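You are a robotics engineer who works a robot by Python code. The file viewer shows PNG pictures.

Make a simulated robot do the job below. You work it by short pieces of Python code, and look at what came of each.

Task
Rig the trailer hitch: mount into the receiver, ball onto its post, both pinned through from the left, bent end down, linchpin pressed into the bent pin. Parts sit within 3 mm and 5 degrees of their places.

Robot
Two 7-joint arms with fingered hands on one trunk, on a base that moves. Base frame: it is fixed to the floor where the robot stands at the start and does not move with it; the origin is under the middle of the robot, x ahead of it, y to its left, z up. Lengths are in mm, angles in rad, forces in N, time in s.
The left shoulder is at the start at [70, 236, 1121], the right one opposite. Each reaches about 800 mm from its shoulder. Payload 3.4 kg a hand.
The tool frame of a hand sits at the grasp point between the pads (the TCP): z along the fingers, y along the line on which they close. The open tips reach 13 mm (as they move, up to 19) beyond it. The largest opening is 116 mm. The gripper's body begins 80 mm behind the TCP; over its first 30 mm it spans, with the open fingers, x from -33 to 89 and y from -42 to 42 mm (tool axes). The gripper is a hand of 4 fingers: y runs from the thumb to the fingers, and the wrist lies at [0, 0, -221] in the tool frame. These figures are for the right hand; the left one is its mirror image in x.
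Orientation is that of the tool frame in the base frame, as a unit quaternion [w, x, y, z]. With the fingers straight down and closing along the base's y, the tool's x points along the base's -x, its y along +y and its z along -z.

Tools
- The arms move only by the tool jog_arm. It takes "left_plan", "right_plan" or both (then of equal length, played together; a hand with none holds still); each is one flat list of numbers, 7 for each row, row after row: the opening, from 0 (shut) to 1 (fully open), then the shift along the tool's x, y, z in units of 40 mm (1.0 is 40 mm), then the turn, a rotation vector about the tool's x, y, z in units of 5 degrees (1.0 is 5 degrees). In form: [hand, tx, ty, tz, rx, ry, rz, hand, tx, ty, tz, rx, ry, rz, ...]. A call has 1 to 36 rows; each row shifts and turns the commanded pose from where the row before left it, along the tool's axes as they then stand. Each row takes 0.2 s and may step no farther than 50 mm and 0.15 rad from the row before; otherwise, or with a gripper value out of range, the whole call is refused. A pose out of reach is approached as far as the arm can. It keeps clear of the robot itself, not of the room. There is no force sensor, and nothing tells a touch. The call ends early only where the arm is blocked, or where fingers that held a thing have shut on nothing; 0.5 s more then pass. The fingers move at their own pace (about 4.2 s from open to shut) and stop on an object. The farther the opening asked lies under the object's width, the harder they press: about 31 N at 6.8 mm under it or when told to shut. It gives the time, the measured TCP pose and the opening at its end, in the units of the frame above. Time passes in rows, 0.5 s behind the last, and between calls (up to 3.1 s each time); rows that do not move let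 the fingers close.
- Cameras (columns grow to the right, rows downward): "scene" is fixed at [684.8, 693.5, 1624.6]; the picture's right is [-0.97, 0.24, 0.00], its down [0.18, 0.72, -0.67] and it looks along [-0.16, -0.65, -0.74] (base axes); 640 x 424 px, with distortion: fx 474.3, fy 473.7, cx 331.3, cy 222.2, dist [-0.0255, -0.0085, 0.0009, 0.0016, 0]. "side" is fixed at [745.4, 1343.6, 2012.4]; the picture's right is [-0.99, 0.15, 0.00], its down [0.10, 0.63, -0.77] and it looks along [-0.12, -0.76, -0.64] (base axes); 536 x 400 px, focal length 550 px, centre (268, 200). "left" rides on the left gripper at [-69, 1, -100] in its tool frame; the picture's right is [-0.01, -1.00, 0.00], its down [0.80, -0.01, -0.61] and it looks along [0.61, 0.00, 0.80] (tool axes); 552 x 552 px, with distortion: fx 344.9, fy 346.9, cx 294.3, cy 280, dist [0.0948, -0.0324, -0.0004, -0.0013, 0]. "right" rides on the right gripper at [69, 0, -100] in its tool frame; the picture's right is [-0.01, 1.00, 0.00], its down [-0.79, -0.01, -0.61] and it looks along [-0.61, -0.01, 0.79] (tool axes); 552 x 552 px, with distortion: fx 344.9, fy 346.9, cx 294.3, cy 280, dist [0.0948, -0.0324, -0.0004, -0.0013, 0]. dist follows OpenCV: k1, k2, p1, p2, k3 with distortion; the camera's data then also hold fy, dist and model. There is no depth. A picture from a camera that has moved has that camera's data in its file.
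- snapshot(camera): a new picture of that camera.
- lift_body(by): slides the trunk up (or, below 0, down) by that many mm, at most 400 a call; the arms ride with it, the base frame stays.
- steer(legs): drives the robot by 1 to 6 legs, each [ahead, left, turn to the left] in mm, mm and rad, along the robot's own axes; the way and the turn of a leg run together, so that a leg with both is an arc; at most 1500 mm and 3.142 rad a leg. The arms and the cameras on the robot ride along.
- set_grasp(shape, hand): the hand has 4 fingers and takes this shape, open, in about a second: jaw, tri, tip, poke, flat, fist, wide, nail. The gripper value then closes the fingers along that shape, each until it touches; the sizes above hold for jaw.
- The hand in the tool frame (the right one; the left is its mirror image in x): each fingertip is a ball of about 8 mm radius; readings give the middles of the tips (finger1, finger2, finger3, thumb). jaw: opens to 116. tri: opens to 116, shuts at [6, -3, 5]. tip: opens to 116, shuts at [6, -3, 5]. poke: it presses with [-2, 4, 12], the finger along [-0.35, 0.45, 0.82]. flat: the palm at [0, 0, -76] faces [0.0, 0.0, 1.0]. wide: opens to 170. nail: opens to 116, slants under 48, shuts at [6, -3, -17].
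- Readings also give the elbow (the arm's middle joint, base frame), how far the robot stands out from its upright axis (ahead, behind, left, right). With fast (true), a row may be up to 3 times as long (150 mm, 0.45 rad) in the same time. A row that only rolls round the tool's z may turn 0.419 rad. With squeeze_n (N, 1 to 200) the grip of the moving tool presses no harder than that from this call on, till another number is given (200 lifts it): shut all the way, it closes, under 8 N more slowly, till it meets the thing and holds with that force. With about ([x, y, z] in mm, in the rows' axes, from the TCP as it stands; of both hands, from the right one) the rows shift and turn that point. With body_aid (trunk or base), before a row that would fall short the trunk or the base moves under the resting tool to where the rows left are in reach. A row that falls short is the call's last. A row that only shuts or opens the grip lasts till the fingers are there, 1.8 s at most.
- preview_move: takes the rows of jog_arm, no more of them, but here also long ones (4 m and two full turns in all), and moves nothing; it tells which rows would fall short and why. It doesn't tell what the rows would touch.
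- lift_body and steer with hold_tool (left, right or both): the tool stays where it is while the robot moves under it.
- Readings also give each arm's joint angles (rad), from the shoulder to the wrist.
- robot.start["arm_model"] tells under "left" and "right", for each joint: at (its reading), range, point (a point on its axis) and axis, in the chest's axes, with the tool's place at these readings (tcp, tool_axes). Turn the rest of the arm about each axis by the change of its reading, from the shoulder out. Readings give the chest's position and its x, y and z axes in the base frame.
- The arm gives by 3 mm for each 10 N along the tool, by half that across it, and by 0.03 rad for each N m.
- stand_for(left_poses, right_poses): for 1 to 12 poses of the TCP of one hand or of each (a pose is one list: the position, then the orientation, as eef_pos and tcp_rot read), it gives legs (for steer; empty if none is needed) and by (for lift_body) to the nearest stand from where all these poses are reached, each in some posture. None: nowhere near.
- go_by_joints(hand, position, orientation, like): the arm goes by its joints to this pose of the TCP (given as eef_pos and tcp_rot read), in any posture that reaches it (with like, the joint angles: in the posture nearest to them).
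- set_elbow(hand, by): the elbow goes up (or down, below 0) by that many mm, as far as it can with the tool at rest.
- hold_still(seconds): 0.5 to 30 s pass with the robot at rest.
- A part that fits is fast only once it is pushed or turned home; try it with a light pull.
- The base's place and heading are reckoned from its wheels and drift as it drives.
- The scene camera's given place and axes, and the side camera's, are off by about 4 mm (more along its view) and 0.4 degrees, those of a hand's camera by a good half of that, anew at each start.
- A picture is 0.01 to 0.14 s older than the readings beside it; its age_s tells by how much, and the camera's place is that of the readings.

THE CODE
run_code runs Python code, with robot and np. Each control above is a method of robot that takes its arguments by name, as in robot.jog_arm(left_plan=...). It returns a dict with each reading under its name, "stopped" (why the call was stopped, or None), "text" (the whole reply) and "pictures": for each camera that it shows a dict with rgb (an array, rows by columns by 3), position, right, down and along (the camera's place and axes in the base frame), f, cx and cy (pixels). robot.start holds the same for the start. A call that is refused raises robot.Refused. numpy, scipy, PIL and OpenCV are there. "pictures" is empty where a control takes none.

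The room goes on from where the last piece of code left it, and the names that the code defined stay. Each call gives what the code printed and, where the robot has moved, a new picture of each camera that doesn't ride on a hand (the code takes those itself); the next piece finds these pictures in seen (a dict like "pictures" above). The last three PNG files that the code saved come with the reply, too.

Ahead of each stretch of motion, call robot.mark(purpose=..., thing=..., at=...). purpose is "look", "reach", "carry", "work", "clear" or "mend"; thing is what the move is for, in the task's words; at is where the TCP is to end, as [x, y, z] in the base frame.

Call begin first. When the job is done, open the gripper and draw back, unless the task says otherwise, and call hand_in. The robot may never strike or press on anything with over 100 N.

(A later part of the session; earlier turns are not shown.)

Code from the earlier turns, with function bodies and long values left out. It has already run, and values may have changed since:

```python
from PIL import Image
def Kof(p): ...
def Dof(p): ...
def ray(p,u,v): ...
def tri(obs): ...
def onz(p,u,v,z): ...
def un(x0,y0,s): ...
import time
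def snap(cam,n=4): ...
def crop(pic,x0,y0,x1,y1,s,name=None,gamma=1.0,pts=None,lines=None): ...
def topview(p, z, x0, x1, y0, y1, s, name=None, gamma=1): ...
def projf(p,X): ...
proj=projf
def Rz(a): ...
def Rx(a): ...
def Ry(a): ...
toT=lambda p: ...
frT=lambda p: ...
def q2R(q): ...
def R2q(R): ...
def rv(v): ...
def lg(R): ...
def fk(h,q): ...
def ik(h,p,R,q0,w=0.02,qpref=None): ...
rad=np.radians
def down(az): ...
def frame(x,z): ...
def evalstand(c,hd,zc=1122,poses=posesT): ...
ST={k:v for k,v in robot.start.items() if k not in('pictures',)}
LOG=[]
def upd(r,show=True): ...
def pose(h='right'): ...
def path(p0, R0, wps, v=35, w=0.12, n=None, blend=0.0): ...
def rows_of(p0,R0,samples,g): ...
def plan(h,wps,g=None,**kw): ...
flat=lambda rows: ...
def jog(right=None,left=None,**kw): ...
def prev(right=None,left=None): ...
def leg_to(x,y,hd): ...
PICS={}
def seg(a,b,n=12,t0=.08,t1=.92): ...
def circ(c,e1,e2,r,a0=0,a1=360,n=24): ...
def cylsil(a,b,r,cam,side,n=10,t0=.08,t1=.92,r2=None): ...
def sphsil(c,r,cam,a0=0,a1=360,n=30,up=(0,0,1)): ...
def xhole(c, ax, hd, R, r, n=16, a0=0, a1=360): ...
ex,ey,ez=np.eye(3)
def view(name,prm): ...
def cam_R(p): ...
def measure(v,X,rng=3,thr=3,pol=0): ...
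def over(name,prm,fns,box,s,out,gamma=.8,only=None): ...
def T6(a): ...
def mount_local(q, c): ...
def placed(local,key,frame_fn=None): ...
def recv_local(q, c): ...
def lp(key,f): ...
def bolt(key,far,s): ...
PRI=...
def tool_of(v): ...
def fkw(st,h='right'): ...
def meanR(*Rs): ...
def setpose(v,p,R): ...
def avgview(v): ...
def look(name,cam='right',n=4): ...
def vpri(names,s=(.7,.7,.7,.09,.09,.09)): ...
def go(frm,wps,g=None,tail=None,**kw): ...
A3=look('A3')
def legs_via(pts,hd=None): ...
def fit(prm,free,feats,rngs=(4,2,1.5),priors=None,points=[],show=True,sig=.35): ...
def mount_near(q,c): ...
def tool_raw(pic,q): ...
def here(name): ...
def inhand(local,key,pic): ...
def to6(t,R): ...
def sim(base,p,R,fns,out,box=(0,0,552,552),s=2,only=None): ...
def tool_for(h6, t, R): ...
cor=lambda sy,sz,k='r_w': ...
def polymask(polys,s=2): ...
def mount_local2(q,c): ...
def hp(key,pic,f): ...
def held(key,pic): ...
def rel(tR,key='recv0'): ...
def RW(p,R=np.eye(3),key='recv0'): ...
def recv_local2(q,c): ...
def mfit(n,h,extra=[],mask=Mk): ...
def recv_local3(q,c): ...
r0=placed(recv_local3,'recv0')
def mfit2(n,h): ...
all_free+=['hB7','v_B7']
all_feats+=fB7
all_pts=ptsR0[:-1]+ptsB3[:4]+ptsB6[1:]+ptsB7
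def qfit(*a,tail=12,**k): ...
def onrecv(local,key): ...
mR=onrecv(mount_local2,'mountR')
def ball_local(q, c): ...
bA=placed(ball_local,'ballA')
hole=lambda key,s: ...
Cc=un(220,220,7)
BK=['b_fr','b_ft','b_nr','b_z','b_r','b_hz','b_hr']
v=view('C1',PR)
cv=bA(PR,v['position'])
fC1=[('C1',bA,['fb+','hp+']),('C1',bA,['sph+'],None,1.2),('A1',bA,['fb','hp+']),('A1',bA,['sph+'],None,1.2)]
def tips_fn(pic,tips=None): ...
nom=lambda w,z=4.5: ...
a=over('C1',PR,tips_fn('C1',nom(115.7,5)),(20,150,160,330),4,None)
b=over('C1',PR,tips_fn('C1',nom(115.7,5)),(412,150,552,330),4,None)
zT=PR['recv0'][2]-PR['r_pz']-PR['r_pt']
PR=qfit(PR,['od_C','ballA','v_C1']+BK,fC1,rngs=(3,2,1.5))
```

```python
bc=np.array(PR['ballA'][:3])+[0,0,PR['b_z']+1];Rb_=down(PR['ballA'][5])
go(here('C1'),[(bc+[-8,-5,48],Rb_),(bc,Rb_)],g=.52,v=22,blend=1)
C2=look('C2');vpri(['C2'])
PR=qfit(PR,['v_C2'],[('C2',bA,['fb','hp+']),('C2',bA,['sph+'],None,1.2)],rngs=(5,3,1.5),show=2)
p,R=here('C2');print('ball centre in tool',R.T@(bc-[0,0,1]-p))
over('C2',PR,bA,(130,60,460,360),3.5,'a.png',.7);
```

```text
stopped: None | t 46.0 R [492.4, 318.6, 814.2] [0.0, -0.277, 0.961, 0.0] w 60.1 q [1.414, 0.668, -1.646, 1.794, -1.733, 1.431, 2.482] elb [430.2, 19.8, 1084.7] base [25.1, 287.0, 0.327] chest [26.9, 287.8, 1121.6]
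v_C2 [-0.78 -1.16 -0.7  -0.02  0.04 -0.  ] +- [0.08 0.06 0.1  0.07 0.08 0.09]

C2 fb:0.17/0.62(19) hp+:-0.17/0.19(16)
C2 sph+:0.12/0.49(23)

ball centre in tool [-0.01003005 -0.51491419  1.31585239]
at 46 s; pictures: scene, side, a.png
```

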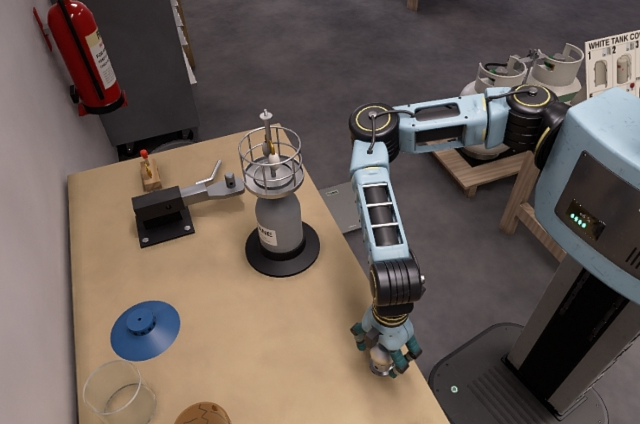

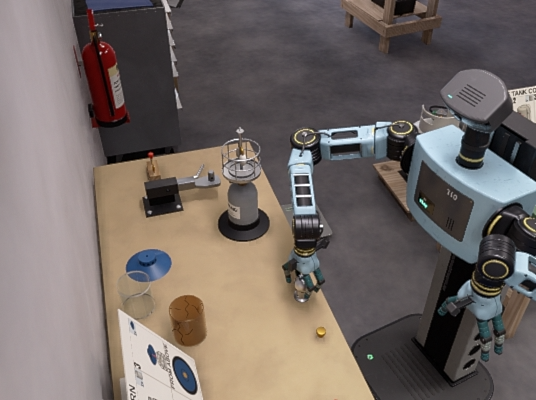

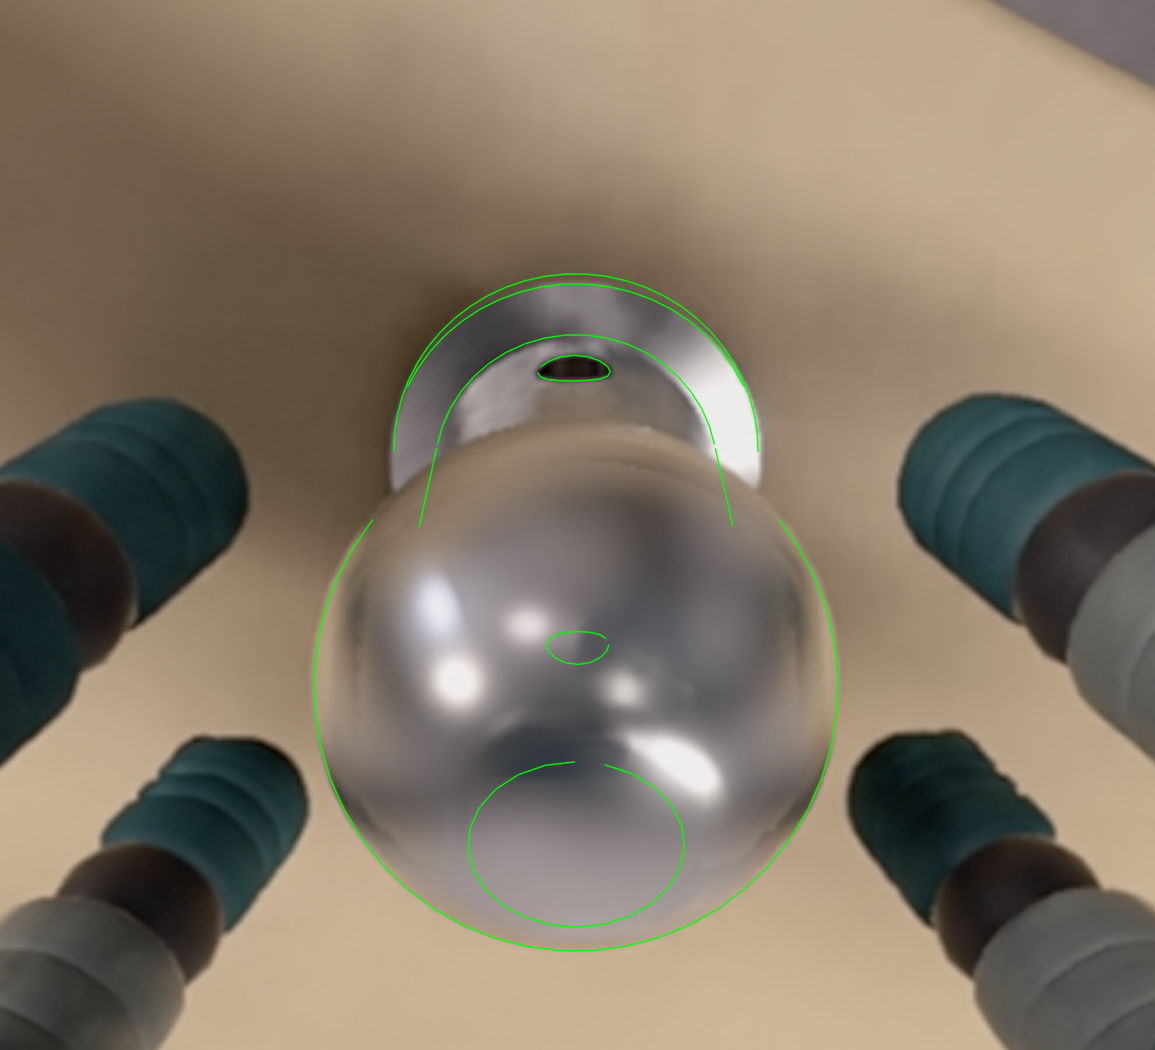

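```python
jog([[0,0,0,0,0,0,0]]*2);print(ST['right_fingertips'])
C3=look('C3');vpri(['C3'])
d=np.dstack([C2['f32'].mean(2),C3['f32'].mean(2),C3['f32'].mean(2)]);a=crop(d,200,110,390,350,3.3,None,.7);b=crop(C3,200,110,390,350,3.3,None,.7);Image.fromarray(np.hstack([a,b])).save('a.png')
```

```text
stopped: None | t 48.7 R [491.7, 317.6, 814.8] [0.001, -0.277, 0.961, 0.0] w 25.3 q [1.415, 0.672, -1.644, 1.801, -1.733, 1.431, 2.487] elb [431.2, 19.1, 1084.1] base [25.1, 287.0, 0.327] chest [27.3, 287.7, 1119.8]
[[19.3, 12.0, 0.4], [-19.3, 9.5, -0.1], [-19.0, -12.4, 0.6], [19.8, -12.3, 0.5]]
at 49 s; pictures: scene, side, a.png
```

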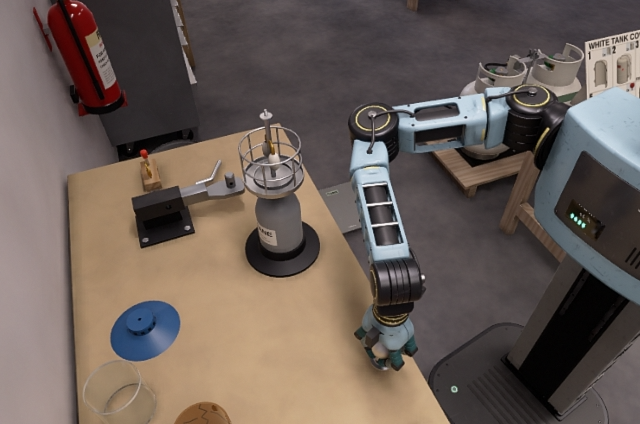

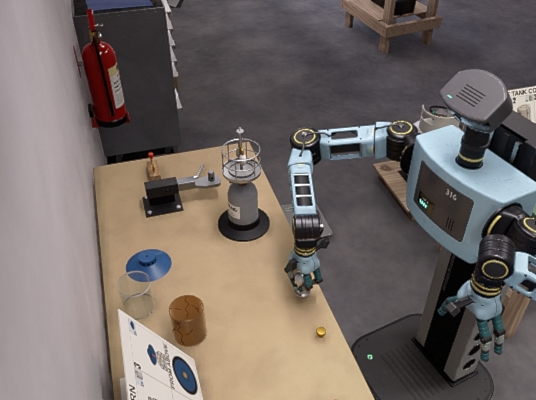

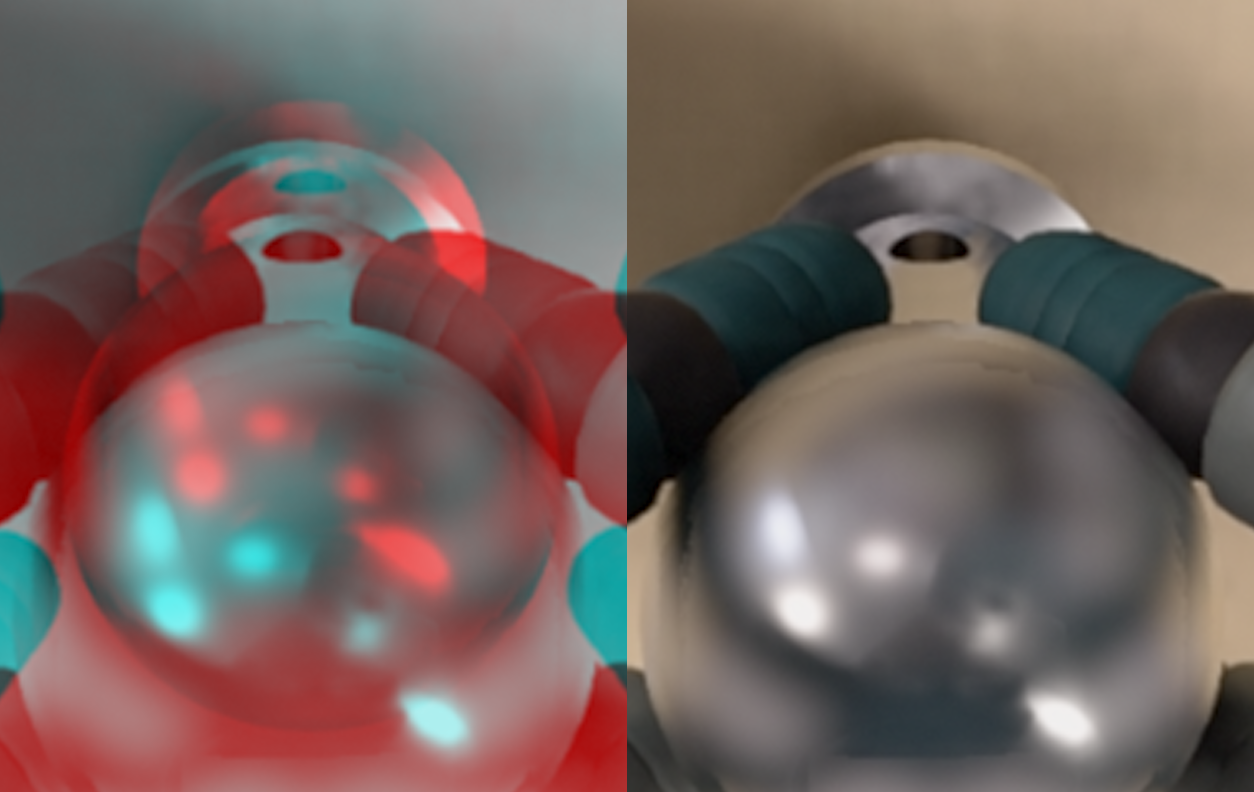

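```python
PR=qfit(PR,['od_C','ballA','v_C1','v_C2']+BK,fC1+[('C2',bA,['fb+','hp+']),('C2',bA,['sph+'],None,1.2)],rngs=(2,1.5))
Cd=un(200,110,3.3)
PR['bC3']=np.array([0,0,-33,0,0,180.]);PRI['bC3']=([0,0,-33,0,0,180],[10,10,10,10,10,10])
PR=fit(PR,['bC3'],[],rngs=(1,),points=[('C3',hp('bC3','C3',lambda q:[q['b_nr']-.3,0,q['b_hz']]),Cd(930-627,246),.5),('C3',hp('bC3','C3',lambda q:[q['b_fr'],0,0]),Cd(927-627,140),1)])
over('C3',PR,inhand(ball_local,'bC3','C3'),(100,100,490,480),3,'a.png',.7)
SC3=look('SC3','scene');DC3=look('DC3','side');Image.fromarray(np.hstack([crop(SC3,350,310,425,385,8,None,.7),crop(DC3,275,250,330,305,600/55,None,.7)[:600]])).save('b.png')
```

```text
od_C [ 0.41 -7.38 -0.02] +- [2.37 1.62 0.42]
ballA [491.71 310.22 758.42   0.     0.   212.19] +- [0.1  0.11 0.1  0.02 0.02 0.42]
b_fr 24.1 +- [0.11]; b_ft 4.0 +- [1.5]; b_nr 18.35 +- [0.16]; b_z 53.65 +- [0.28]; b_r 25.19 +- [0.05]; b_hz 15.34 +- [0.25]; b_hr 4.24 +- [0.05]; 
C1 fb+:-0.21/0.32(23) hp+:0.11/0.19(15)
C1 sph+:-0.04/0.26(33)
A1 fb:0.32/0.54(30) hp+:0.11/0.17(16)
A1 sph+:0.02/0.26(29)
C2 fb+:none hp+:-0.06/0.14(16)
C2 sph+:0.15/0.54(24)

bC3 [ -0.87  -1.22 -33.36   0.91   0.41 180.86] +- [2.53 3.66 9.16 3.6  3.47 8.7 ]

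C3 [-0.  0.]; C3 [ 0.02 -0.  ];
at 49 s; pictures: a.png, b.png
```

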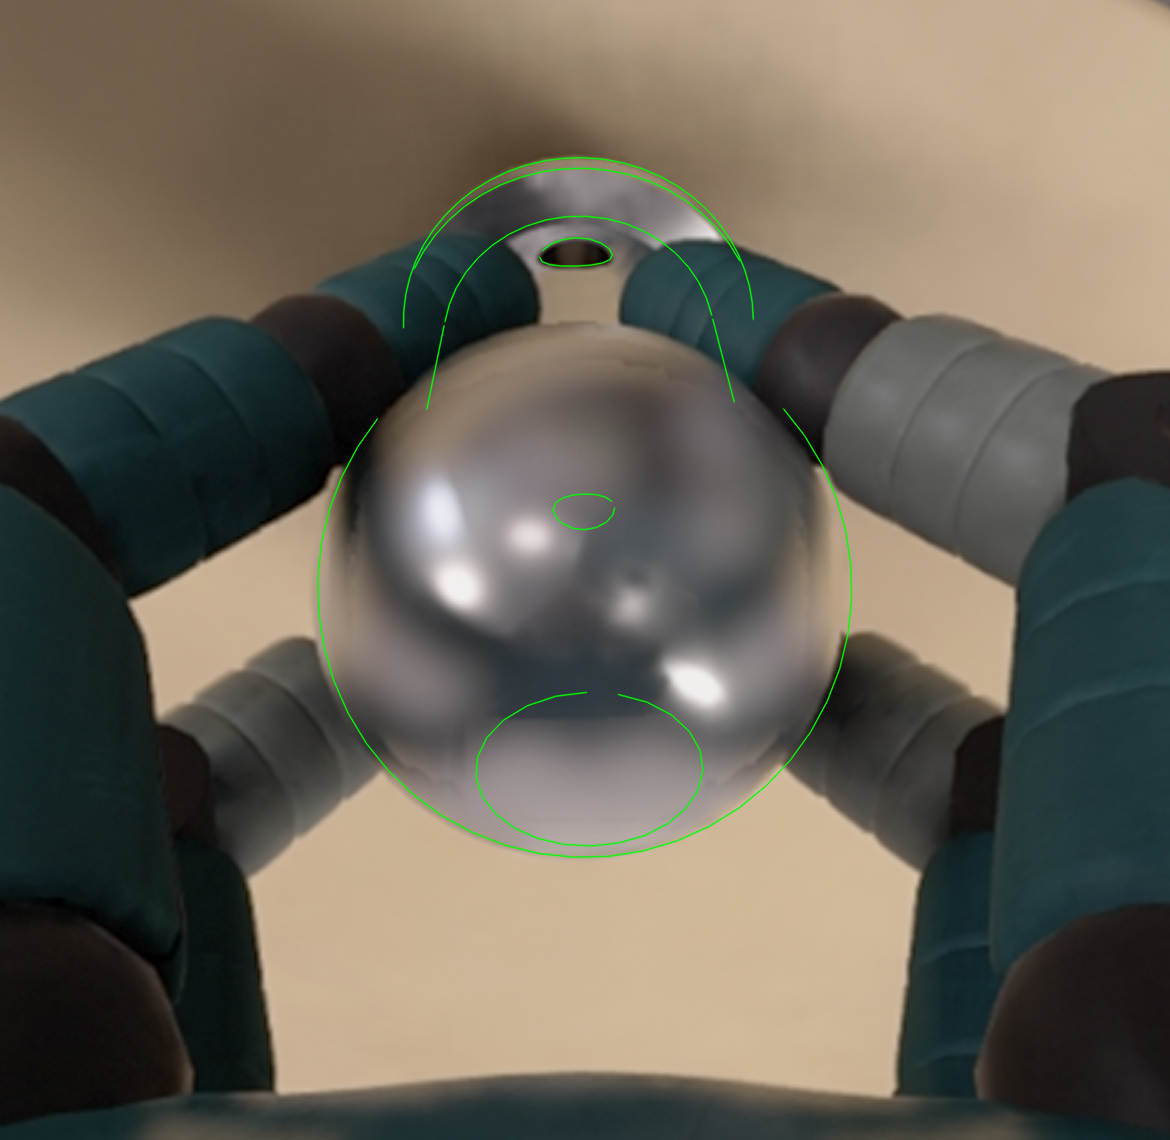

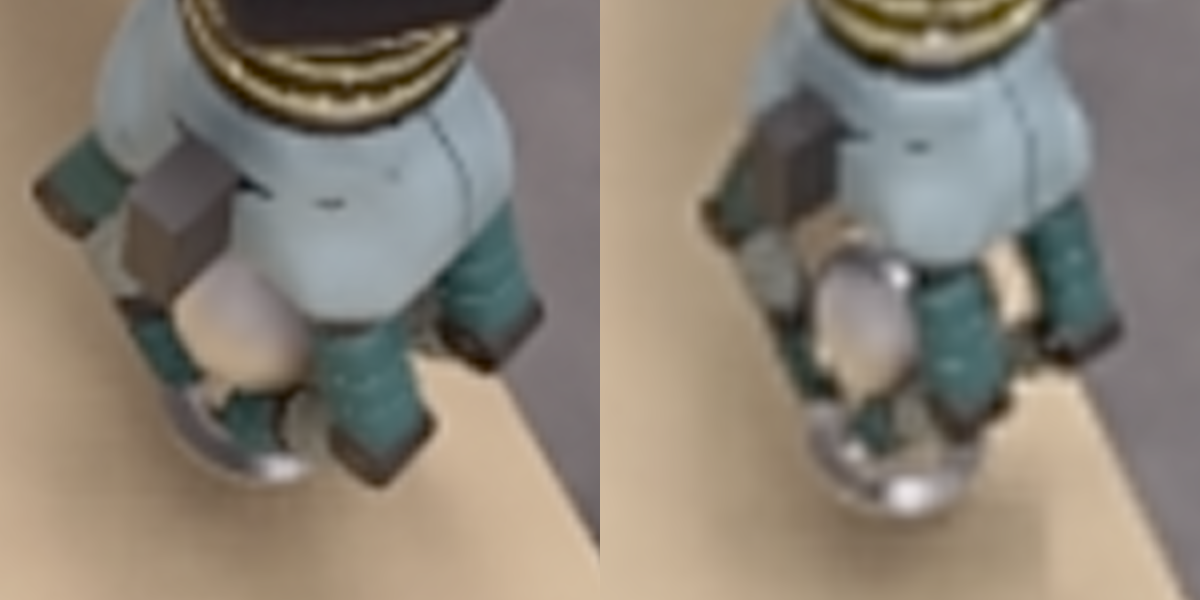

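```python
_bl=ball_local
def ball_local2(q,c):
    C=_bl(q,c);az=np.degrees(np.arctan2(c[1],c[0]));cz=np.array([0,0,q['b_z']])
    C['fb2']=circ([0,0,0],ex,ey,q['b_fr'],az-48,az+48,24)
    C['s1']=sphsil(cz,q['b_r'],c,-42,42,20);C['s2']=sphsil(cz,q['b_r'],c,85,112,8);C['s3']=sphsil(cz,q['b_r'],c,-112,-85,8)
    C['s4']=sphsil(cz,q['b_r'],c,140,165,8);C['s5']=sphsil(cz,q['b_r'],c,-165,-140,8)
    return C
def bfit(n,h):
    PR['b'+n]=np.array(h).copy();PRI['b'+n]=(np.array(h).copy(),[3,3,3,3,3,5]);f=inhand(ball_local2,'b'+n,n)
    PR.update(fit(PR,['b'+n],[(n,f,['fb2','hp+','s4-','s5-']),(n,f,['s1+','s2+','s3+'],None,1.2)],rngs=(3,2,1.2)))
bfit('C3',PR['bC3'])
over('C3',PR,inhand(ball_local2,'bC3','C3'),(190,140,400,400),4.5,'a.png',.7,only=['fb2','hp','s1','s2','s3','s4','s5']);
post=RW([-120,0,0])[0]
robot.mark(purpose='carry',thing='ball',at=[float(post[0]+4),float(post[1]+5),863.])
cur=tool_of(C3);print(toT(cur[0]))
wps=[(cur[0]+[-15,-15,45],cur[1]),(frT([-360,415,925]),down(245))]
rows=rows_of(*cur,path(*cur,wps,v=28,blend=1),0);prev(rows);jog(rows);print(ST['stands out'])
C4=look('C4');bfit('C4',PR['bC3'])
```

```text
bC3 [ -0.76  -1.58 -33.61   0.6    0.   179.97] +- [0.04 0.08 0.05 0.09 0.06 0.28]

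C3 fb2:-0.08/0.15(20) hp+:-0.11/0.24(16) s4-:0.00/0.45(8) s5-:-0.15/0.25(5)
C3 s1+:0.02/0.17(20) s2+:0.05/0.22(4) s3+:0.25/0.51(7)
[-265.  545.  814.]
every row is in reach
right fingertips at the last pose, as now bent (base frame): [[398.0, 163.0, 925.0], [416.0, 197.0, 925.0], [436.0, 188.0, 924.0], [420.0, 152.0, 925.0]]
stopped: None | t 51.2 R [418.2, 175.6, 926.3] [-0.002, -0.539, 0.842, -0.001] w 25.2 q [1.613, 1.29, -1.501, 2.395, -1.482, 1.639, 1.873] elb [348.2, -122.4, 1124.6] base [25.1, 287.0, 0.327] chest [27.0, 288.4, 1118.6]
[396.0, 263.0, 575.0, 553.0]
bC4 [ -0.72  -1.61 -33.62   0.6    0.   179.97] +- [0.04 0.1  0.05 0.12 0.07 0.32]

C4 fb2:-0.11/0.25(17) hp+:-0.17/0.26(16) s4-:-0.12/0.29(5) s5-:-0.02/0.34(7)
C4 s1+:0.02/0.20(20) s2+:0.33/0.50(3) s3+:-0.01/0.24(8)
at 51 s; pictures: scene, side, a.png
```

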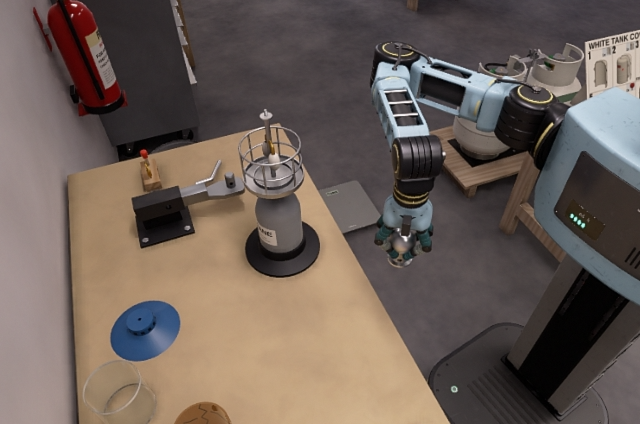

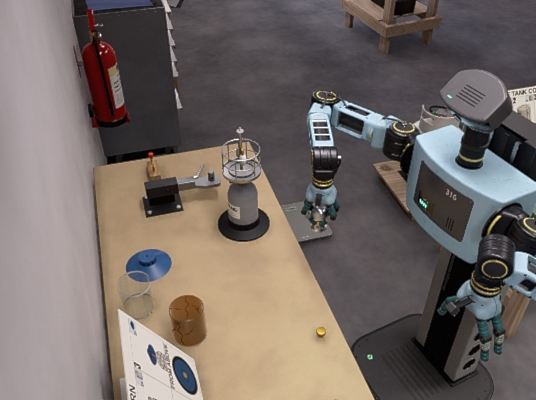

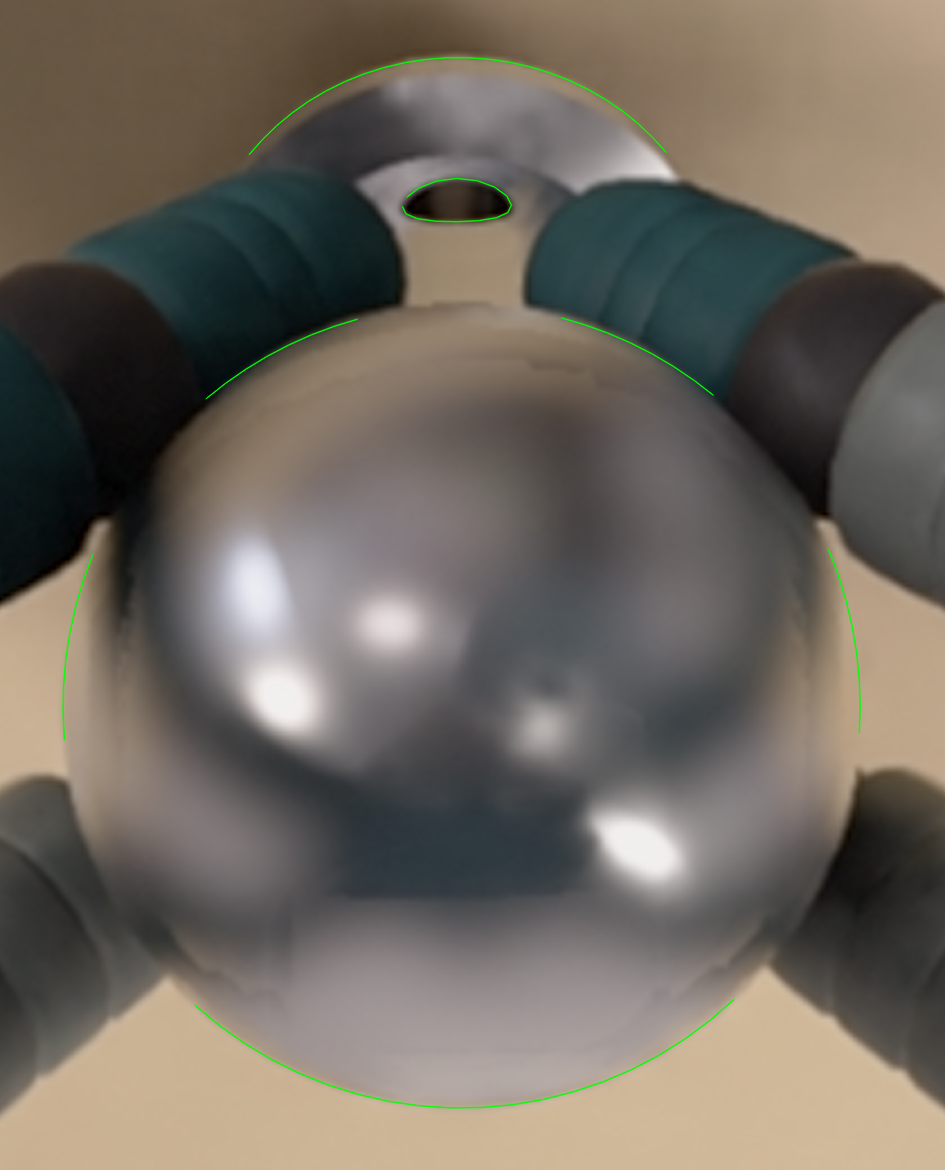

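```python
L=legs_via([frT([-733,285,0]),frT([-546,92,0])]);print(L)
upd(robot.steer(legs=L));STAND='E';PR['od_E']=np.array([-4,-7,0.]);PRI['od_E']=(np.zeros(3),[12,12,.8])
E1=look('E1');vpri(['E1']);over('E1',PR,[r0,mR],(0,0,552,552),2,'a.png',.7,only=['pt','pb','psl','psr','pll','plr','pe','pl','pr','pbf']);
```

```text
[[-55.52950294379538, -293.7750512309592, 0.0], [149.92281460254304, -223.02723973015378, 0.0]]
stopped: None | t 55.6 R [677.0, -292.8, 925.7] [-0.002, -0.538, 0.843, -0.001] w 24.4 q [1.613, 1.292, -1.501, 2.396, -1.482, 1.639, 1.871] elb [604.7, -584.2, 1125.6] base [282.5, -179.7, 0.329] chest [286.0, -178.1, 1120.1]
at 56 s; pictures: scene, side, a.png
```

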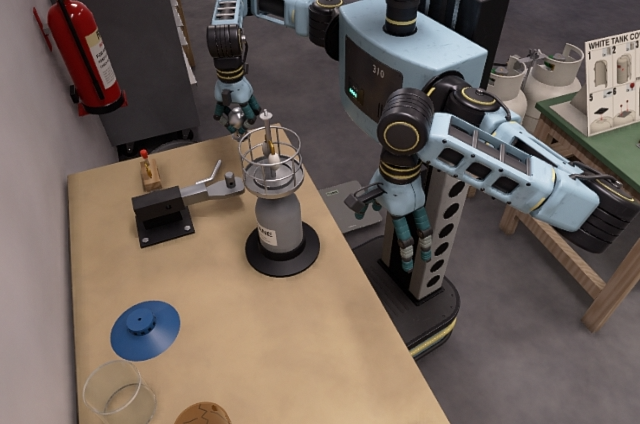

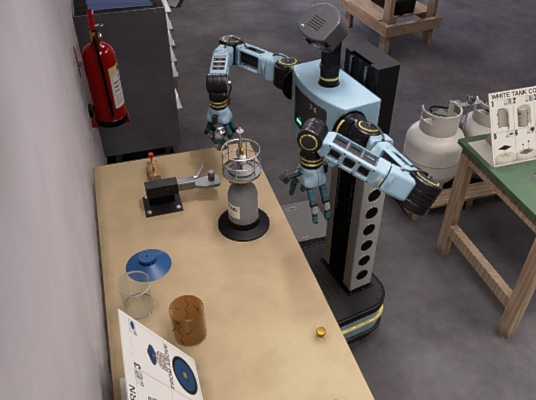

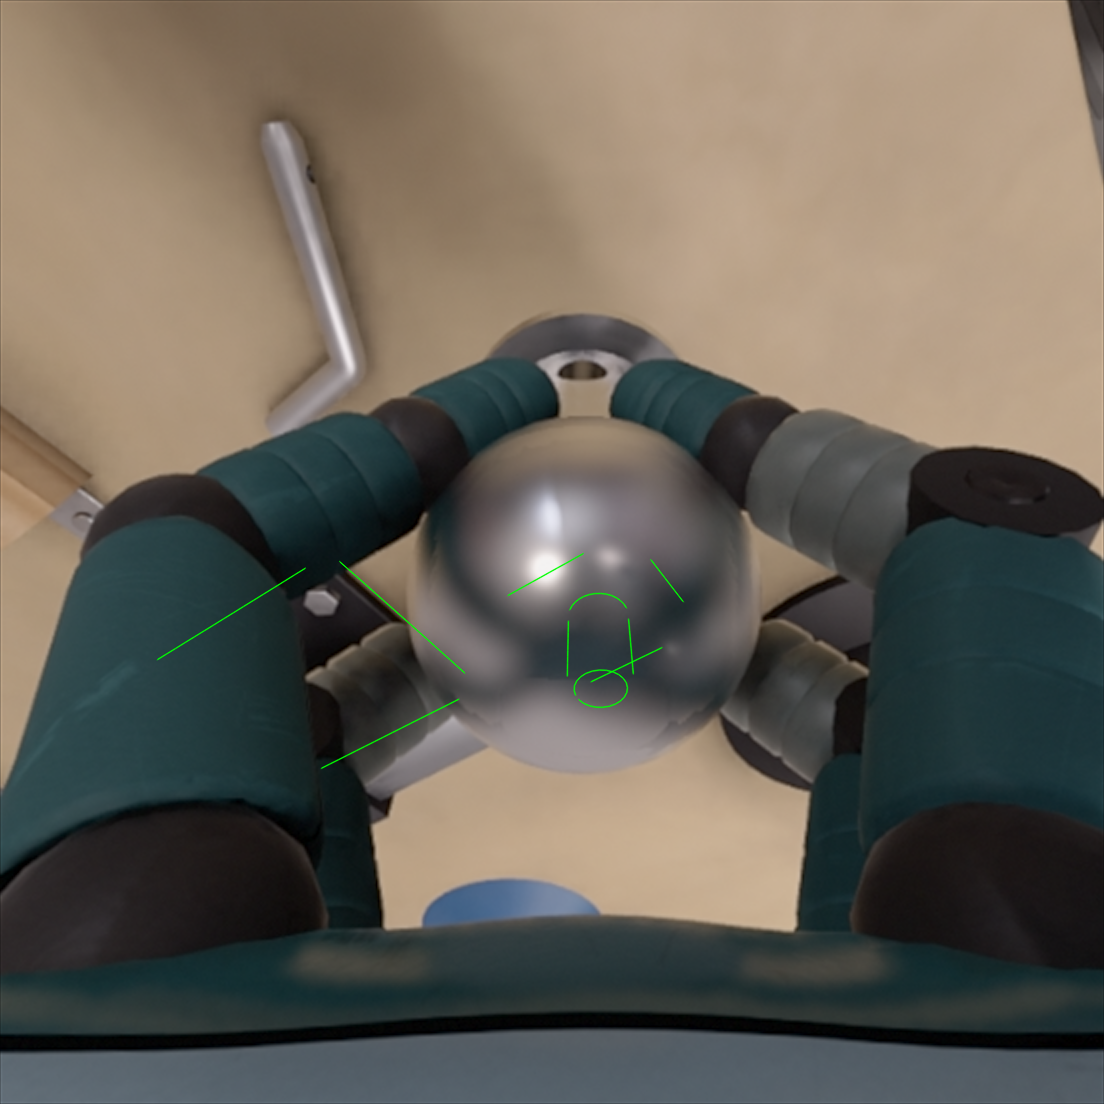

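```python
def mount_local3(q,c):
    C=mount_local2(q,c);N=mount_near(q,c);w,h,L=q['m_w']/2,q['m_h']/2,q['m_L'];zp=-h+q['m_pt'];px=-q['m_px'];pw=q['m_pw2']/2
    for s,n in((1,'l'),(-1,'r')):
        o=lambda a:a if s==1 else a[::-1]
        C['tp'+n]=N['tp'+n];C['tpb'+n]=N['tp'+n]-ez*q['m_pt']
        C['to'+n]=o(seg([-100,s*w,h],[-L+3,s*w,h],14,0,1));C['bo'+n]=o(seg([-100,s*w,-h],[-L+3,s*w,-h],14,0,1))
        C['pl'+n]=o(seg([px+24,s*pw,zp],[px-17,s*pw,zp],14,0,1));C['plb'+n]=C['pl'+n]-ez*q['m_pt']
        C['psb'+n]=cylsil([px,0,zp],[px,0,zp+14],q['m_pr'],c,s,6)
    C['peb']=C['pe']-ez*q['m_pt']
    return C
mR=onrecv(mount_local3,'mountR')
U2=un(0,0,2)
ptsB9=[('B9',bolt('recv0',0,1),U2(691.5,423),.5),('B9',bolt('recv0',0,-1),U2(477,425),.5),('B9',bolt('recv0',1,1),U2(672,610),.5),('B9',bolt('recv0',1,-1),U2(498,612.5),.5),
('B10',bolt('recv0',0,1),U2(530,725),.5),('B10',bolt('recv0',0,-1),U2(360,685),.5),('B10',bolt('recv0',1,-1),U2(327,803),.5)]
fB9=[('B9',r0,['tl','tr','kt','it','pl','pr','pbfl','pbfr']),('B9',mR,['tpl+','tpr+','pll+','plr+','sb-','tol','tor']),('B10',mR,['pt','pb','pll+','tpl+','tpr','peb','tol']),('B10',r0,['it','ft','tnl','pl','pbfr']),('SB9',mR,['psl','psr','pb','plr','tpr'])]
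PRI['mountR']=([95,0,.5,0,-.8,0],[3,.5,.4,.2,.3,.5])
PR=qfit(PR,['mountR','v_B9','v_B10'],fB9,rngs=(3,1.5),points=ptsB9,show=2)
def MW(p,R=np.eye(3)):
    t,Rm=T6(PR['mountR']);return RW(t+Rm@np.array(p,float),Rm@R)
def ball_at(gap,yaw=-90): return MW([-PR['m_px'],0,-PR['m_h']/2+PR['m_pt']+gap],Rz(rad(yaw)))
bfit('E1',PR['bC4'])
go(here('E1'),[tool_for(PR['bE1'],*ball_at(36.5+22))],v=22)
E2=look('E2');SE2=look('SE2','scene');vpri(['E2']);over('E2',PR,[r0,mR],(0,0,552,552),2,'a.png',.7,only=['pb','psl','psr','plr','plbr','pe','tpr','tpbr','phr','bor','pbf']);
```

```text
mountR [95.18  0.81  0.05  0.01 -0.79  0.22] +- [0.09 0.12 0.27 0.09 0.08 0.05]
v_B9 [-0.04  0.25 -1.83  0.06 -0.19  0.01] +- [0.11 0.09 0.12 0.04 0.04 0.03]
v_B10 [-1.85  0.3   0.22  0.07 -0.18 -0.02] +- [0.17 0.18 0.23 0.05 0.06 0.04]

B9 tl:0.04/0.26(19) tr:0.04/0.17(20) kt:-0.05/0.09(12) it:-0.09/0.08(12) pl:-0.23/0.12(16) pr:0.18/0.10(16) pbfl:0.07/0.05(8) pbfr:-0.27/0.05(8)
B9 tpl+:-0.09/0.09(20) tpr+:-0.26/0.21(20) pll+:-0.14/0.07(6) plr+:0.14/0.05(6) sb-:0.21/0.11(12) tol:0.10/0.29(13) tor:0.13/0.42(11)
B10 pt:-0.10/0.15(20) pb:-0.02/0.15(13) pll+:0.03/0.05(14) tpl+:0.34/0.22(8) tpr:0.25/0.43(20) peb:-0.23/0.07(8) tol:-0.14/0.14(13)
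B10 it:-0.16/0.09(12) ft:0.01/0.08(12) tnl:0.00/0.09(15) pl:-0.04/0.05(16) pbfr:-0.66/0.07(8)
SB9 psl:0.01/0.10(10) psr:-0.03/0.08(10) pb:0.06/0.06(14) plr:0.09/0.30(9) tpr:0.26/0.22(20)
B9 [ 0.25 -0.83]; B9 [-0.36 -1.17]; B9 [-0.23 -0.47]; B9 [-0.36 -0.66]; B10 [-0.35  0.53]; B10 [0.35 0.28]; B10 [0.31 0.19]; 
bE1 [ -0.61  -1.65 -33.44   0.63  -0.   180.27] +- [0.06 0.11 0.06 0.13 0.08 0.33]

E1 fb2:-0.02/0.28(10) hp+:-0.13/0.11(16) s4-:-0.04/0.45(7) s5-:-0.02/0.48(8)
E1 s1+:0.01/0.19(15) s2+:0.10/0.46(5) s3+:0.28/0.15(2)
stopped: None | t 58.6 R [719.4, -192.8, 919.4] [-0.002, 0.755, -0.655, -0.001] w 24.0 q [1.576, 0.867, -1.504, 2.072, -1.539, 1.628, 1.389] elb [678.1, -496.8, 1121.7] base [282.5, -179.7, 0.329] chest [286.6, -177.3, 1120.5]
at 59 s; pictures: scene, side, a.png
```

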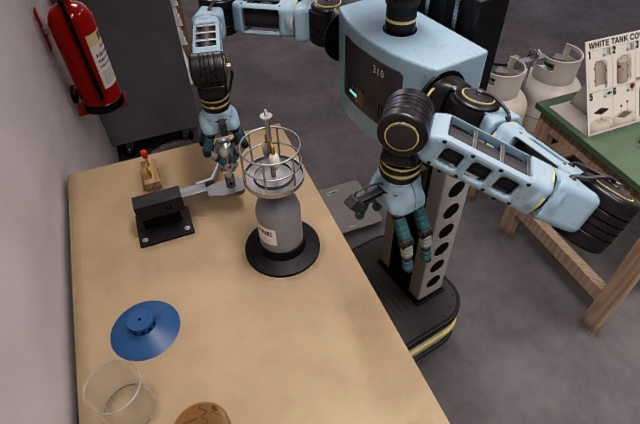

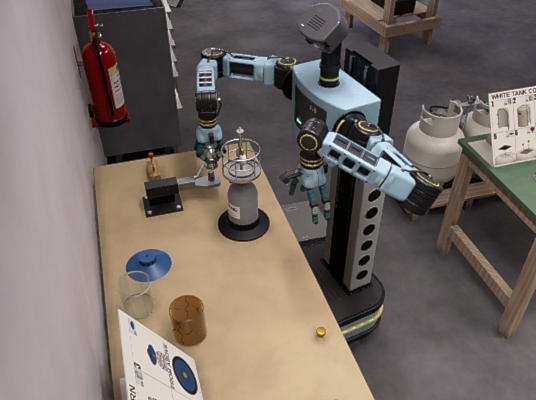

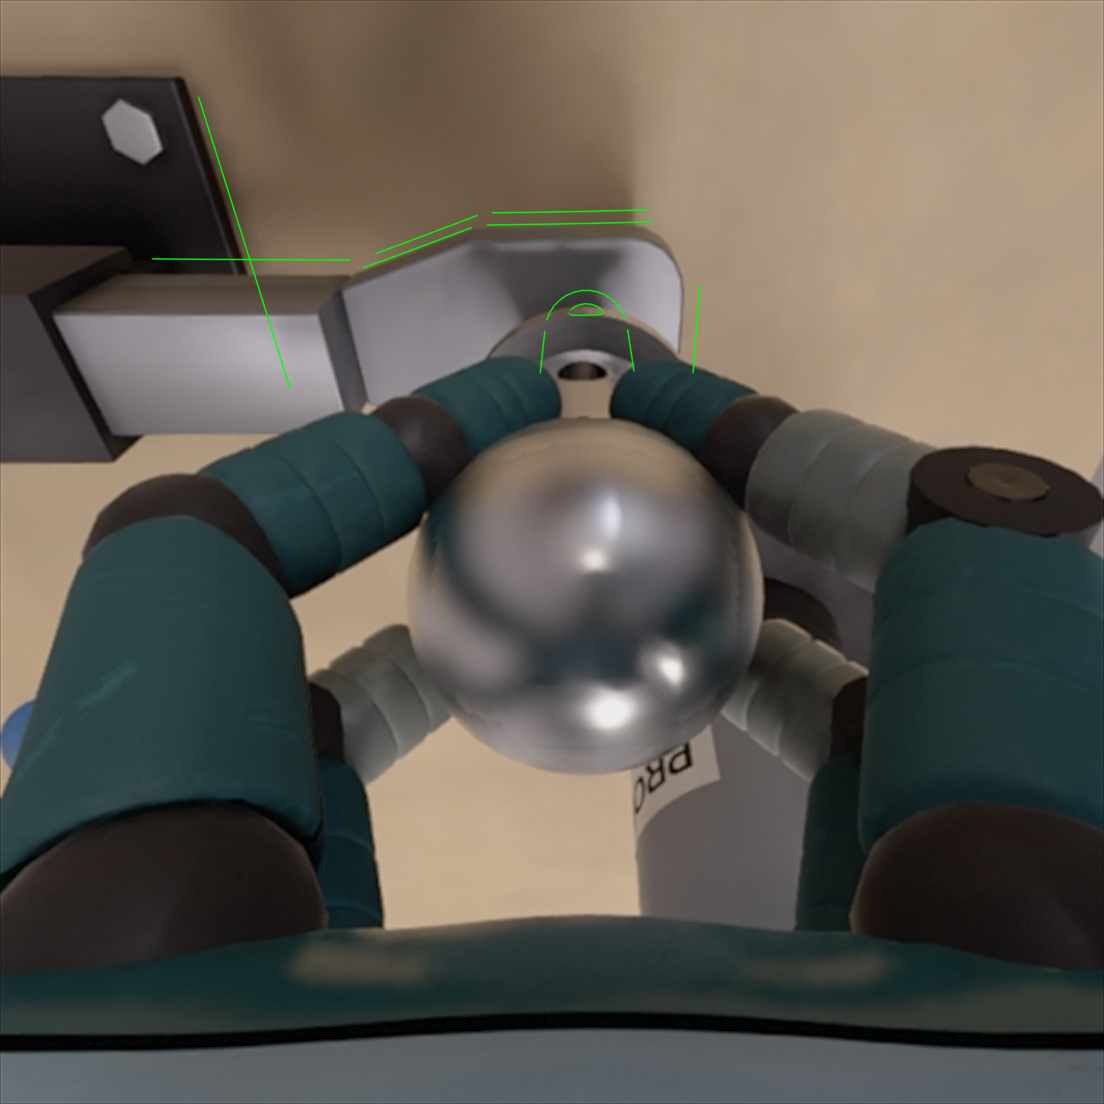

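```python
def mp(f):
    def fn(q):
        t0,R0_=T6(q['recv0']);t,Rm=T6(q['mountR']);return t0+R0_@(t+Rm@np.array(f(q),float))
    return fn
ptsE2=[('E2',bolt('recv0',0,-1),U2(132.5,132),.5),('E1',bolt('recv0',0,-1),U2(320,603),.7)]
PR=fit(PR,['od_E'],[],rngs=(1,),points=ptsE2+[('E2',cor(-1,1),U2(28,294),1),('E2',cor(1,1),U2(113,461),1),('E2',mp(lambda q:[-q['m_L'],-q['m_w']/2,q['m_h']/2]),U2(320,313),1)])
def recv_local4(q,c):
    C=recv_local3(q,c);w=q['r_w']/2;pw=q['r_pw']/2;zp=-q['r_pz']
    C['pfr']=seg([q['r_p0'],-pw+3,zp],[q['r_p0'],5,zp],12,0,1);C['pbfr2']=C['pfr']-ez*q['r_pt'];C['pnr']=seg([0,-pw,zp],[45,-pw,zp],12,0,1)
    return C
r0=placed(recv_local4,'recv0')
fE2=[('E2',r0,['tnl','tnr','ft','it','pbfr2','pnr']),('E2',mR,['plr','tpr','pe','tor','tol','sb'])]
PR=qfit(PR,['od_E','v_E1','v_E2'],fE2,rngs=(3,1.5),points=ptsE2,show=2)
all_free+=['mountR','v_B9','v_B10','od_E','v_E1','v_E2'];all_feats+=fB9+fE2;all_pts+=ptsB9+ptsE2
t=time.time();PR=qfit(PR,all_free,all_feats,rngs=(1.5,),points=all_pts,tail=9);print(time.time()-t)
over('E2',PR,[r0,mR],(0,20,370,250),3.5,'a.png',.7,only=fE2[0][2]+fE2[1][2]+['pb']);
```

```text
od_E [ -6.92 -11.33   0.1 ] +- [1.06 0.79 0.31]

E2 [ 0.38 -0.07]; E1 [-0.55  0.3 ]; E2 [-0.44  0.32]; E2 [-0.1   0.54]; E2 [-0.1  -0.52]; od_E [ -6.02 -11.02   0.01] +- [0.69 0.61 0.1 ]
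v_E1 [ 0.03 -0.01  0.02  0.   -0.   -0.  ] +- [0.61 0.6  0.63 0.09 0.09 0.09]
v_E2 [-0.06 -0.03 -1.53  0.03 -0.21  0.  ] +- [0.61 0.6  0.15 0.06 0.05 0.09]

E2 tnl:-0.51/0.07(9) tnr:-0.92/0.00(1) ft:0.04/0.08(12) it:-0.35/0.11(12) pbfr2:0.26/0.11(11) pnr:0.10/0.26(11)
E2 plr:-0.50/0.60(13) tpr:0.14/0.22(20) pe:0.52/0.00(1) tor:1.12/0.21(14) tol:0.65/0.72(9) sb:0.03/0.08(12)
E2 [1.41 0.24]; E1 [-0.03  0.02]; 
recv0 [ 835.89 -181.53  833.56    0.      0.      8.36] +- [1.05 1.06 0.61 0.02 0.02 0.15]
mountA [623.86 375.37 774.17  -0.01   0.01  91.81] +- [1.59 1.55 0.66 0.02 0.02 0.17]
od_A [-0.99 -4.24 -0.21] +- [1.31 1.52 0.17]
od_B [-3.91 -5.07 -0.11] +- [1.12 1.02 0.14]
cam_scene [-1.61 -0.12  2.26  0.19 -0.02  0.29] +- [3.15 2.77 2.43 0.13 0.16 0.12]
cam_right [ 0.18  1.64  3.09 -0.   -0.    0.08] +- [0.22 0.42 0.52 0.05 0.05 0.07]
r_w 41.75 +- [0.09]; r_L 109.88 +- [0.28]; r_i 32.94 +- [0.1]; r_hx 35.1 +- [0.22]; r_p0 -3.79 +- [0.18]; r_p1 121.21 +- [0.46]; r_pw 109.16 +- [0.27]; r_pz 67.95 +- [0.36]; r_pt 6.91 +- [0.38]; r_bi 12.89 +- [0.1]; r_bz 6.39 +- [0.31]; m_w 31.48 +- [0.07]; m_h 30.98 +- [0.14]; m_L 154.78 +- [0.31]; m_hx 59.81 +- [0.17]; m_hr 6.35 +- [0.07]; m_pt 12.64 +- [0.19]; m_px 214.85 +- [0.41]; m_pw 54.55 +- [0.34]; m_ph 36.68 +- [0.16]; m_pr 11.2 +- [0.06]; m_ptr 8.98 +- [0.05]; m_phz 15.15 +- [0.22]; m_phr 4.19 +- [0.11]; m_pe 30.13 +- [0.13]; m_pw2 54.01 +- [0.13]; m_tx 189.28 +- [0.37]; m_w0 32.15 +- [0.08]; hB2 [128.16  -0.62  -2.42  -1.14   0.89  -0.63] +- [0.27 0.29 0.63 0.21 0.12 0.09]
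hB3 [128.16  -0.69  -2.48  -1.14   0.91  -0.66] +- [0.27 0.3  0.59 0.16 0.1  0.09]
hB4 [128.15  -0.75  -2.54  -1.17   0.94  -0.68] +- [0.27 0.29 0.59 0.16 0.1  0.09]
hB5 [128.15  -0.83  -2.64  -1.15   0.97  -0.71] +- [0.27 0.29 0.58 0.16 0.11 0.09]
hB6 [128.15  -0.91  -2.79  -1.08   1.02  -0.76] +- [0.27 0.29 0.57 0.17 0.11 0.09]
hB7 [128.14  -0.94  -2.93  -1.09   1.07  -0.77] +- [0.26 0.27 0.56 0.27 0.12 0.08]
mountR [94.8   0.88  0.71 -0.09 -0.74  0.2 ] +- [0.25 0.12 0.29 0.09 0.1  0.05]
od_E [ -5.53 -10.81  -0.05] +- [1.29 1.21 0.17]
SB7 psl:0.02/0.11(10) psr:-0.01/0.07(10) pb:0.14/0.08(14)
B9 tl:0.12/0.29(19) tr:0.06/0.16(20) kt:-0.01/0.08(12) it:0.10/0.08(12) pl:-0.11/0.10(16) pr:0.06/0.10(16) pbfl:-0.05/0.08(8) pbfr:-0.15/0.04(8)
B9 tpl+:-0.12/0.11(20) tpr+:-0.26/0.21(20) pll+:-0.15/0.07(6) plr+:0.19/0.05(6) sb-:0.13/0.09(12) tol:0.10/0.26(13) tor:-0.18/0.21(10)
B10 pt:-0.03/0.16(20) pb:0.07/0.19(13) pll+:0.09/0.06(14) tpl+:0.14/0.22(8) tpr:0.27/0.44(20) peb:-0.06/0.06(8) tol:0.03/0.13(13)
B10 it:-0.17/0.10(12) ft:-0.01/0.08(12) tnl:0.06/0.08(15) pl:-0.01/0.05(16) pbfr:-0.24/0.05(8)
SB9 psl:0.03/0.11(10) psr:0.07/0.08(10) pb:0.08/0.04(14) plr:0.04/0.32(9) tpr:0.16/0.21(20)
E2 tnl:-0.22/0.07(9) tnr:-0.87/0.00(1) ft:0.09/0.07(12) it:-0.22/0.09(12) pbfr2:0.14/0.09(11) pnr:0.04/0.23(11)
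E2 plr:-0.43/0.60(13) tpr:0.15/0.20(20) pe:2.11/0.00(1) tor:0.29/0.17(12) tol:1.01/0.69(9) sb:-0.02/0.05(12)
R0 [-0.07 -0.05]; R0 [-0.38  0.16]; R0 [-0.15  0.27]; R0 [-0.    0.09]; S0 [ 0.47 -0.49]; S0 [ 0.1  -0.41]; B3 [-0.21  0.31]; B3 [-0.27  0.12]; B3 [-0.26  0.24]; B3 [0.54 0.32]; B6 [0.51 0.18]; B7 [-0.17 -0.1 ]; B7 [-0.23 -0.4 ]; B9 [ 0.05 -0.77]; B9 [-0.21 -1.09]; B9 [-0.3  -0.34]; B9 [-0.21 -0.52]; B10 [-0.35  0.38]; B10 [0.26 0.12]; B10 [0.2  0.36]; E2 [1.33 0.55]; E1 [-0.01  0.17]; 
38.88440442085266
at 59 s; pictures: a.png
```

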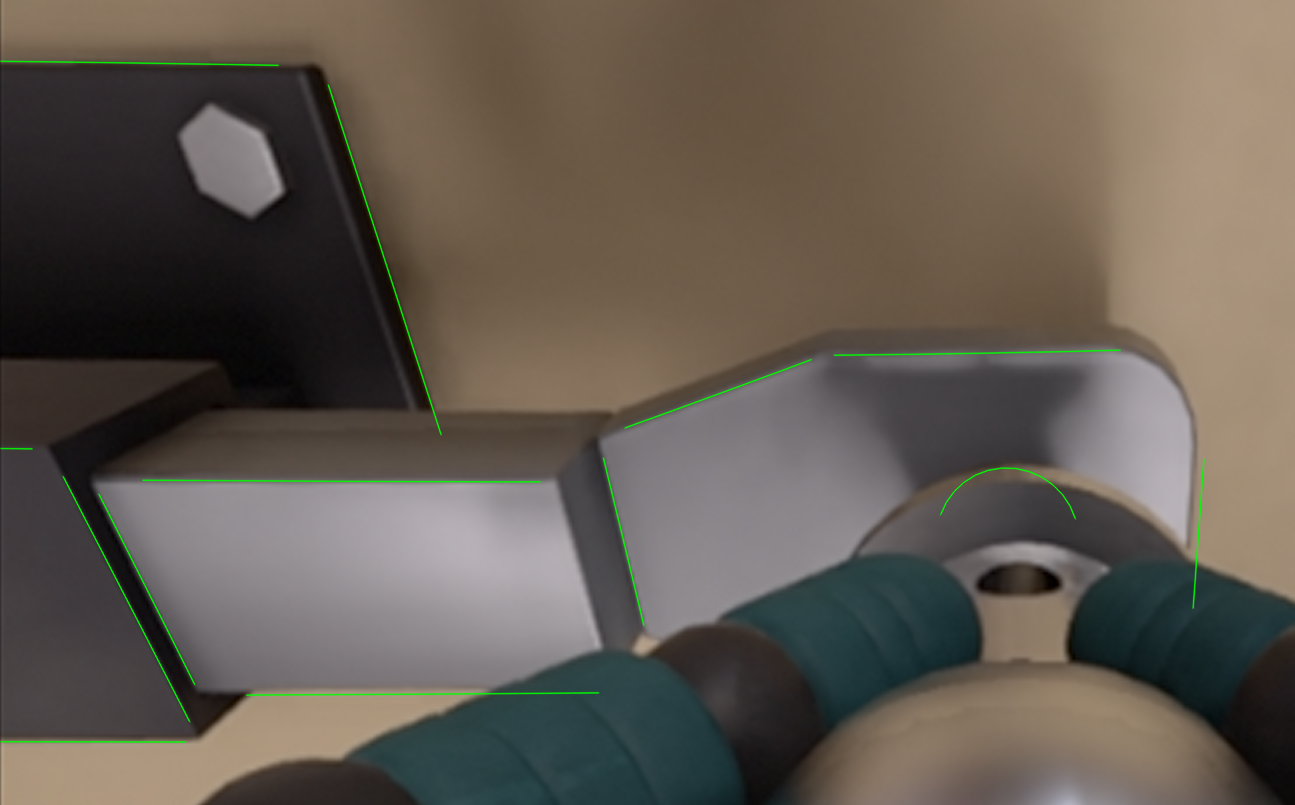

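```python
bfit('E2',PR['bE1'])
def relball(n):
    t,R=ball_at(0);p,Rb_=held('b'+n,n);Rm=MW([0,0,0])[1];return np.r_[Rm.T@(p-t),np.degrees(Rm.T@lg(Rb_@R.T))].round(2)
print(relball('E2'))
go(here('E2'),[tool_for(PR['bE2'],*ball_at(36.5+18))],n=2)
E3=look('E3');SE3=look('SE3','scene');vpri(['E3']);bfit('E3',PR['bE2'])
fE3=[('E3',r0,['tnl','ft','it','pbfr2','pnr']),('E3',mR,['plr','tpr','tor','sb'])]
PR=qfit(PR,['v_E3'],fE3,rngs=(4,2,1.5),show=2);print(relball('E3'))
over('E3',PR,[r0,mR],(220,95,370,200),8,'a.png',.7,only=['pb','plr','pe','phr']);crop(E3,220,95,370,200,8,'b.png',.6)
over('SE3',PR,[mR,inhand(ball_local,'bE3','E3')],(205,140,255,200),16,'c.png',.7,only=['psl','psr','pt','fb','sph']);
```

```text
bE2 [ -0.6   -1.59 -33.39   0.59  -0.   180.29] +- [0.03 0.07 0.06 0.08 0.07 0.26]

E2 fb2:-0.06/0.21(23) hp+:-0.12/0.17(16) s4-:-0.07/0.60(8) s5-:0.11/0.46(7)
E2 s1+:0.02/0.20(17) s2+:none s3+:-0.00/0.35(8)
[-2.22 -5.37 56.97  0.28 -0.06 -0.13]
stopped: None | t 59.6 R [719.3, -187.0, 917.5] [-0.002, 0.755, -0.655, -0.001] w 24.0 q [1.571, 0.843, -1.508, 2.053, -1.546, 1.623, 1.395] elb [680.5, -490.0, 1122.0] base [282.5, -179.7, 0.329] chest [286.6, -177.4, 1120.5]
bE3 [ -0.61  -1.57 -33.36   0.58   0.01 180.35] +- [0.04 0.07 0.06 0.08 0.07 0.26]

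E3 fb2:-0.09/0.27(22) hp+:-0.13/0.18(16) s4-:-0.17/0.46(7) s5-:0.12/0.47(7)
E3 s1+:0.03/0.20(19) s2+:none s3+:-0.03/0.32(8)
v_E3 [ 0.83 -0.27 -0.15  0.08 -0.13  0.  ] +- [0.11 0.1  0.15 0.05 0.05 0.03]

E3 tnl:-0.65/0.19(8) ft:0.11/0.07(12) it:-0.24/0.08(12) pbfr2:0.08/0.06(10) pnr:-0.04/0.15(10)
E3 plr:-0.15/0.47(13) tpr:0.03/0.25(20) tor:0.16/0.22(14) sb:0.04/0.05(12)

[-0.13  0.75 54.47  0.29 -0.07 -0.12]
at 60 s; pictures: scene, side, a.png, b.png, c.png
```

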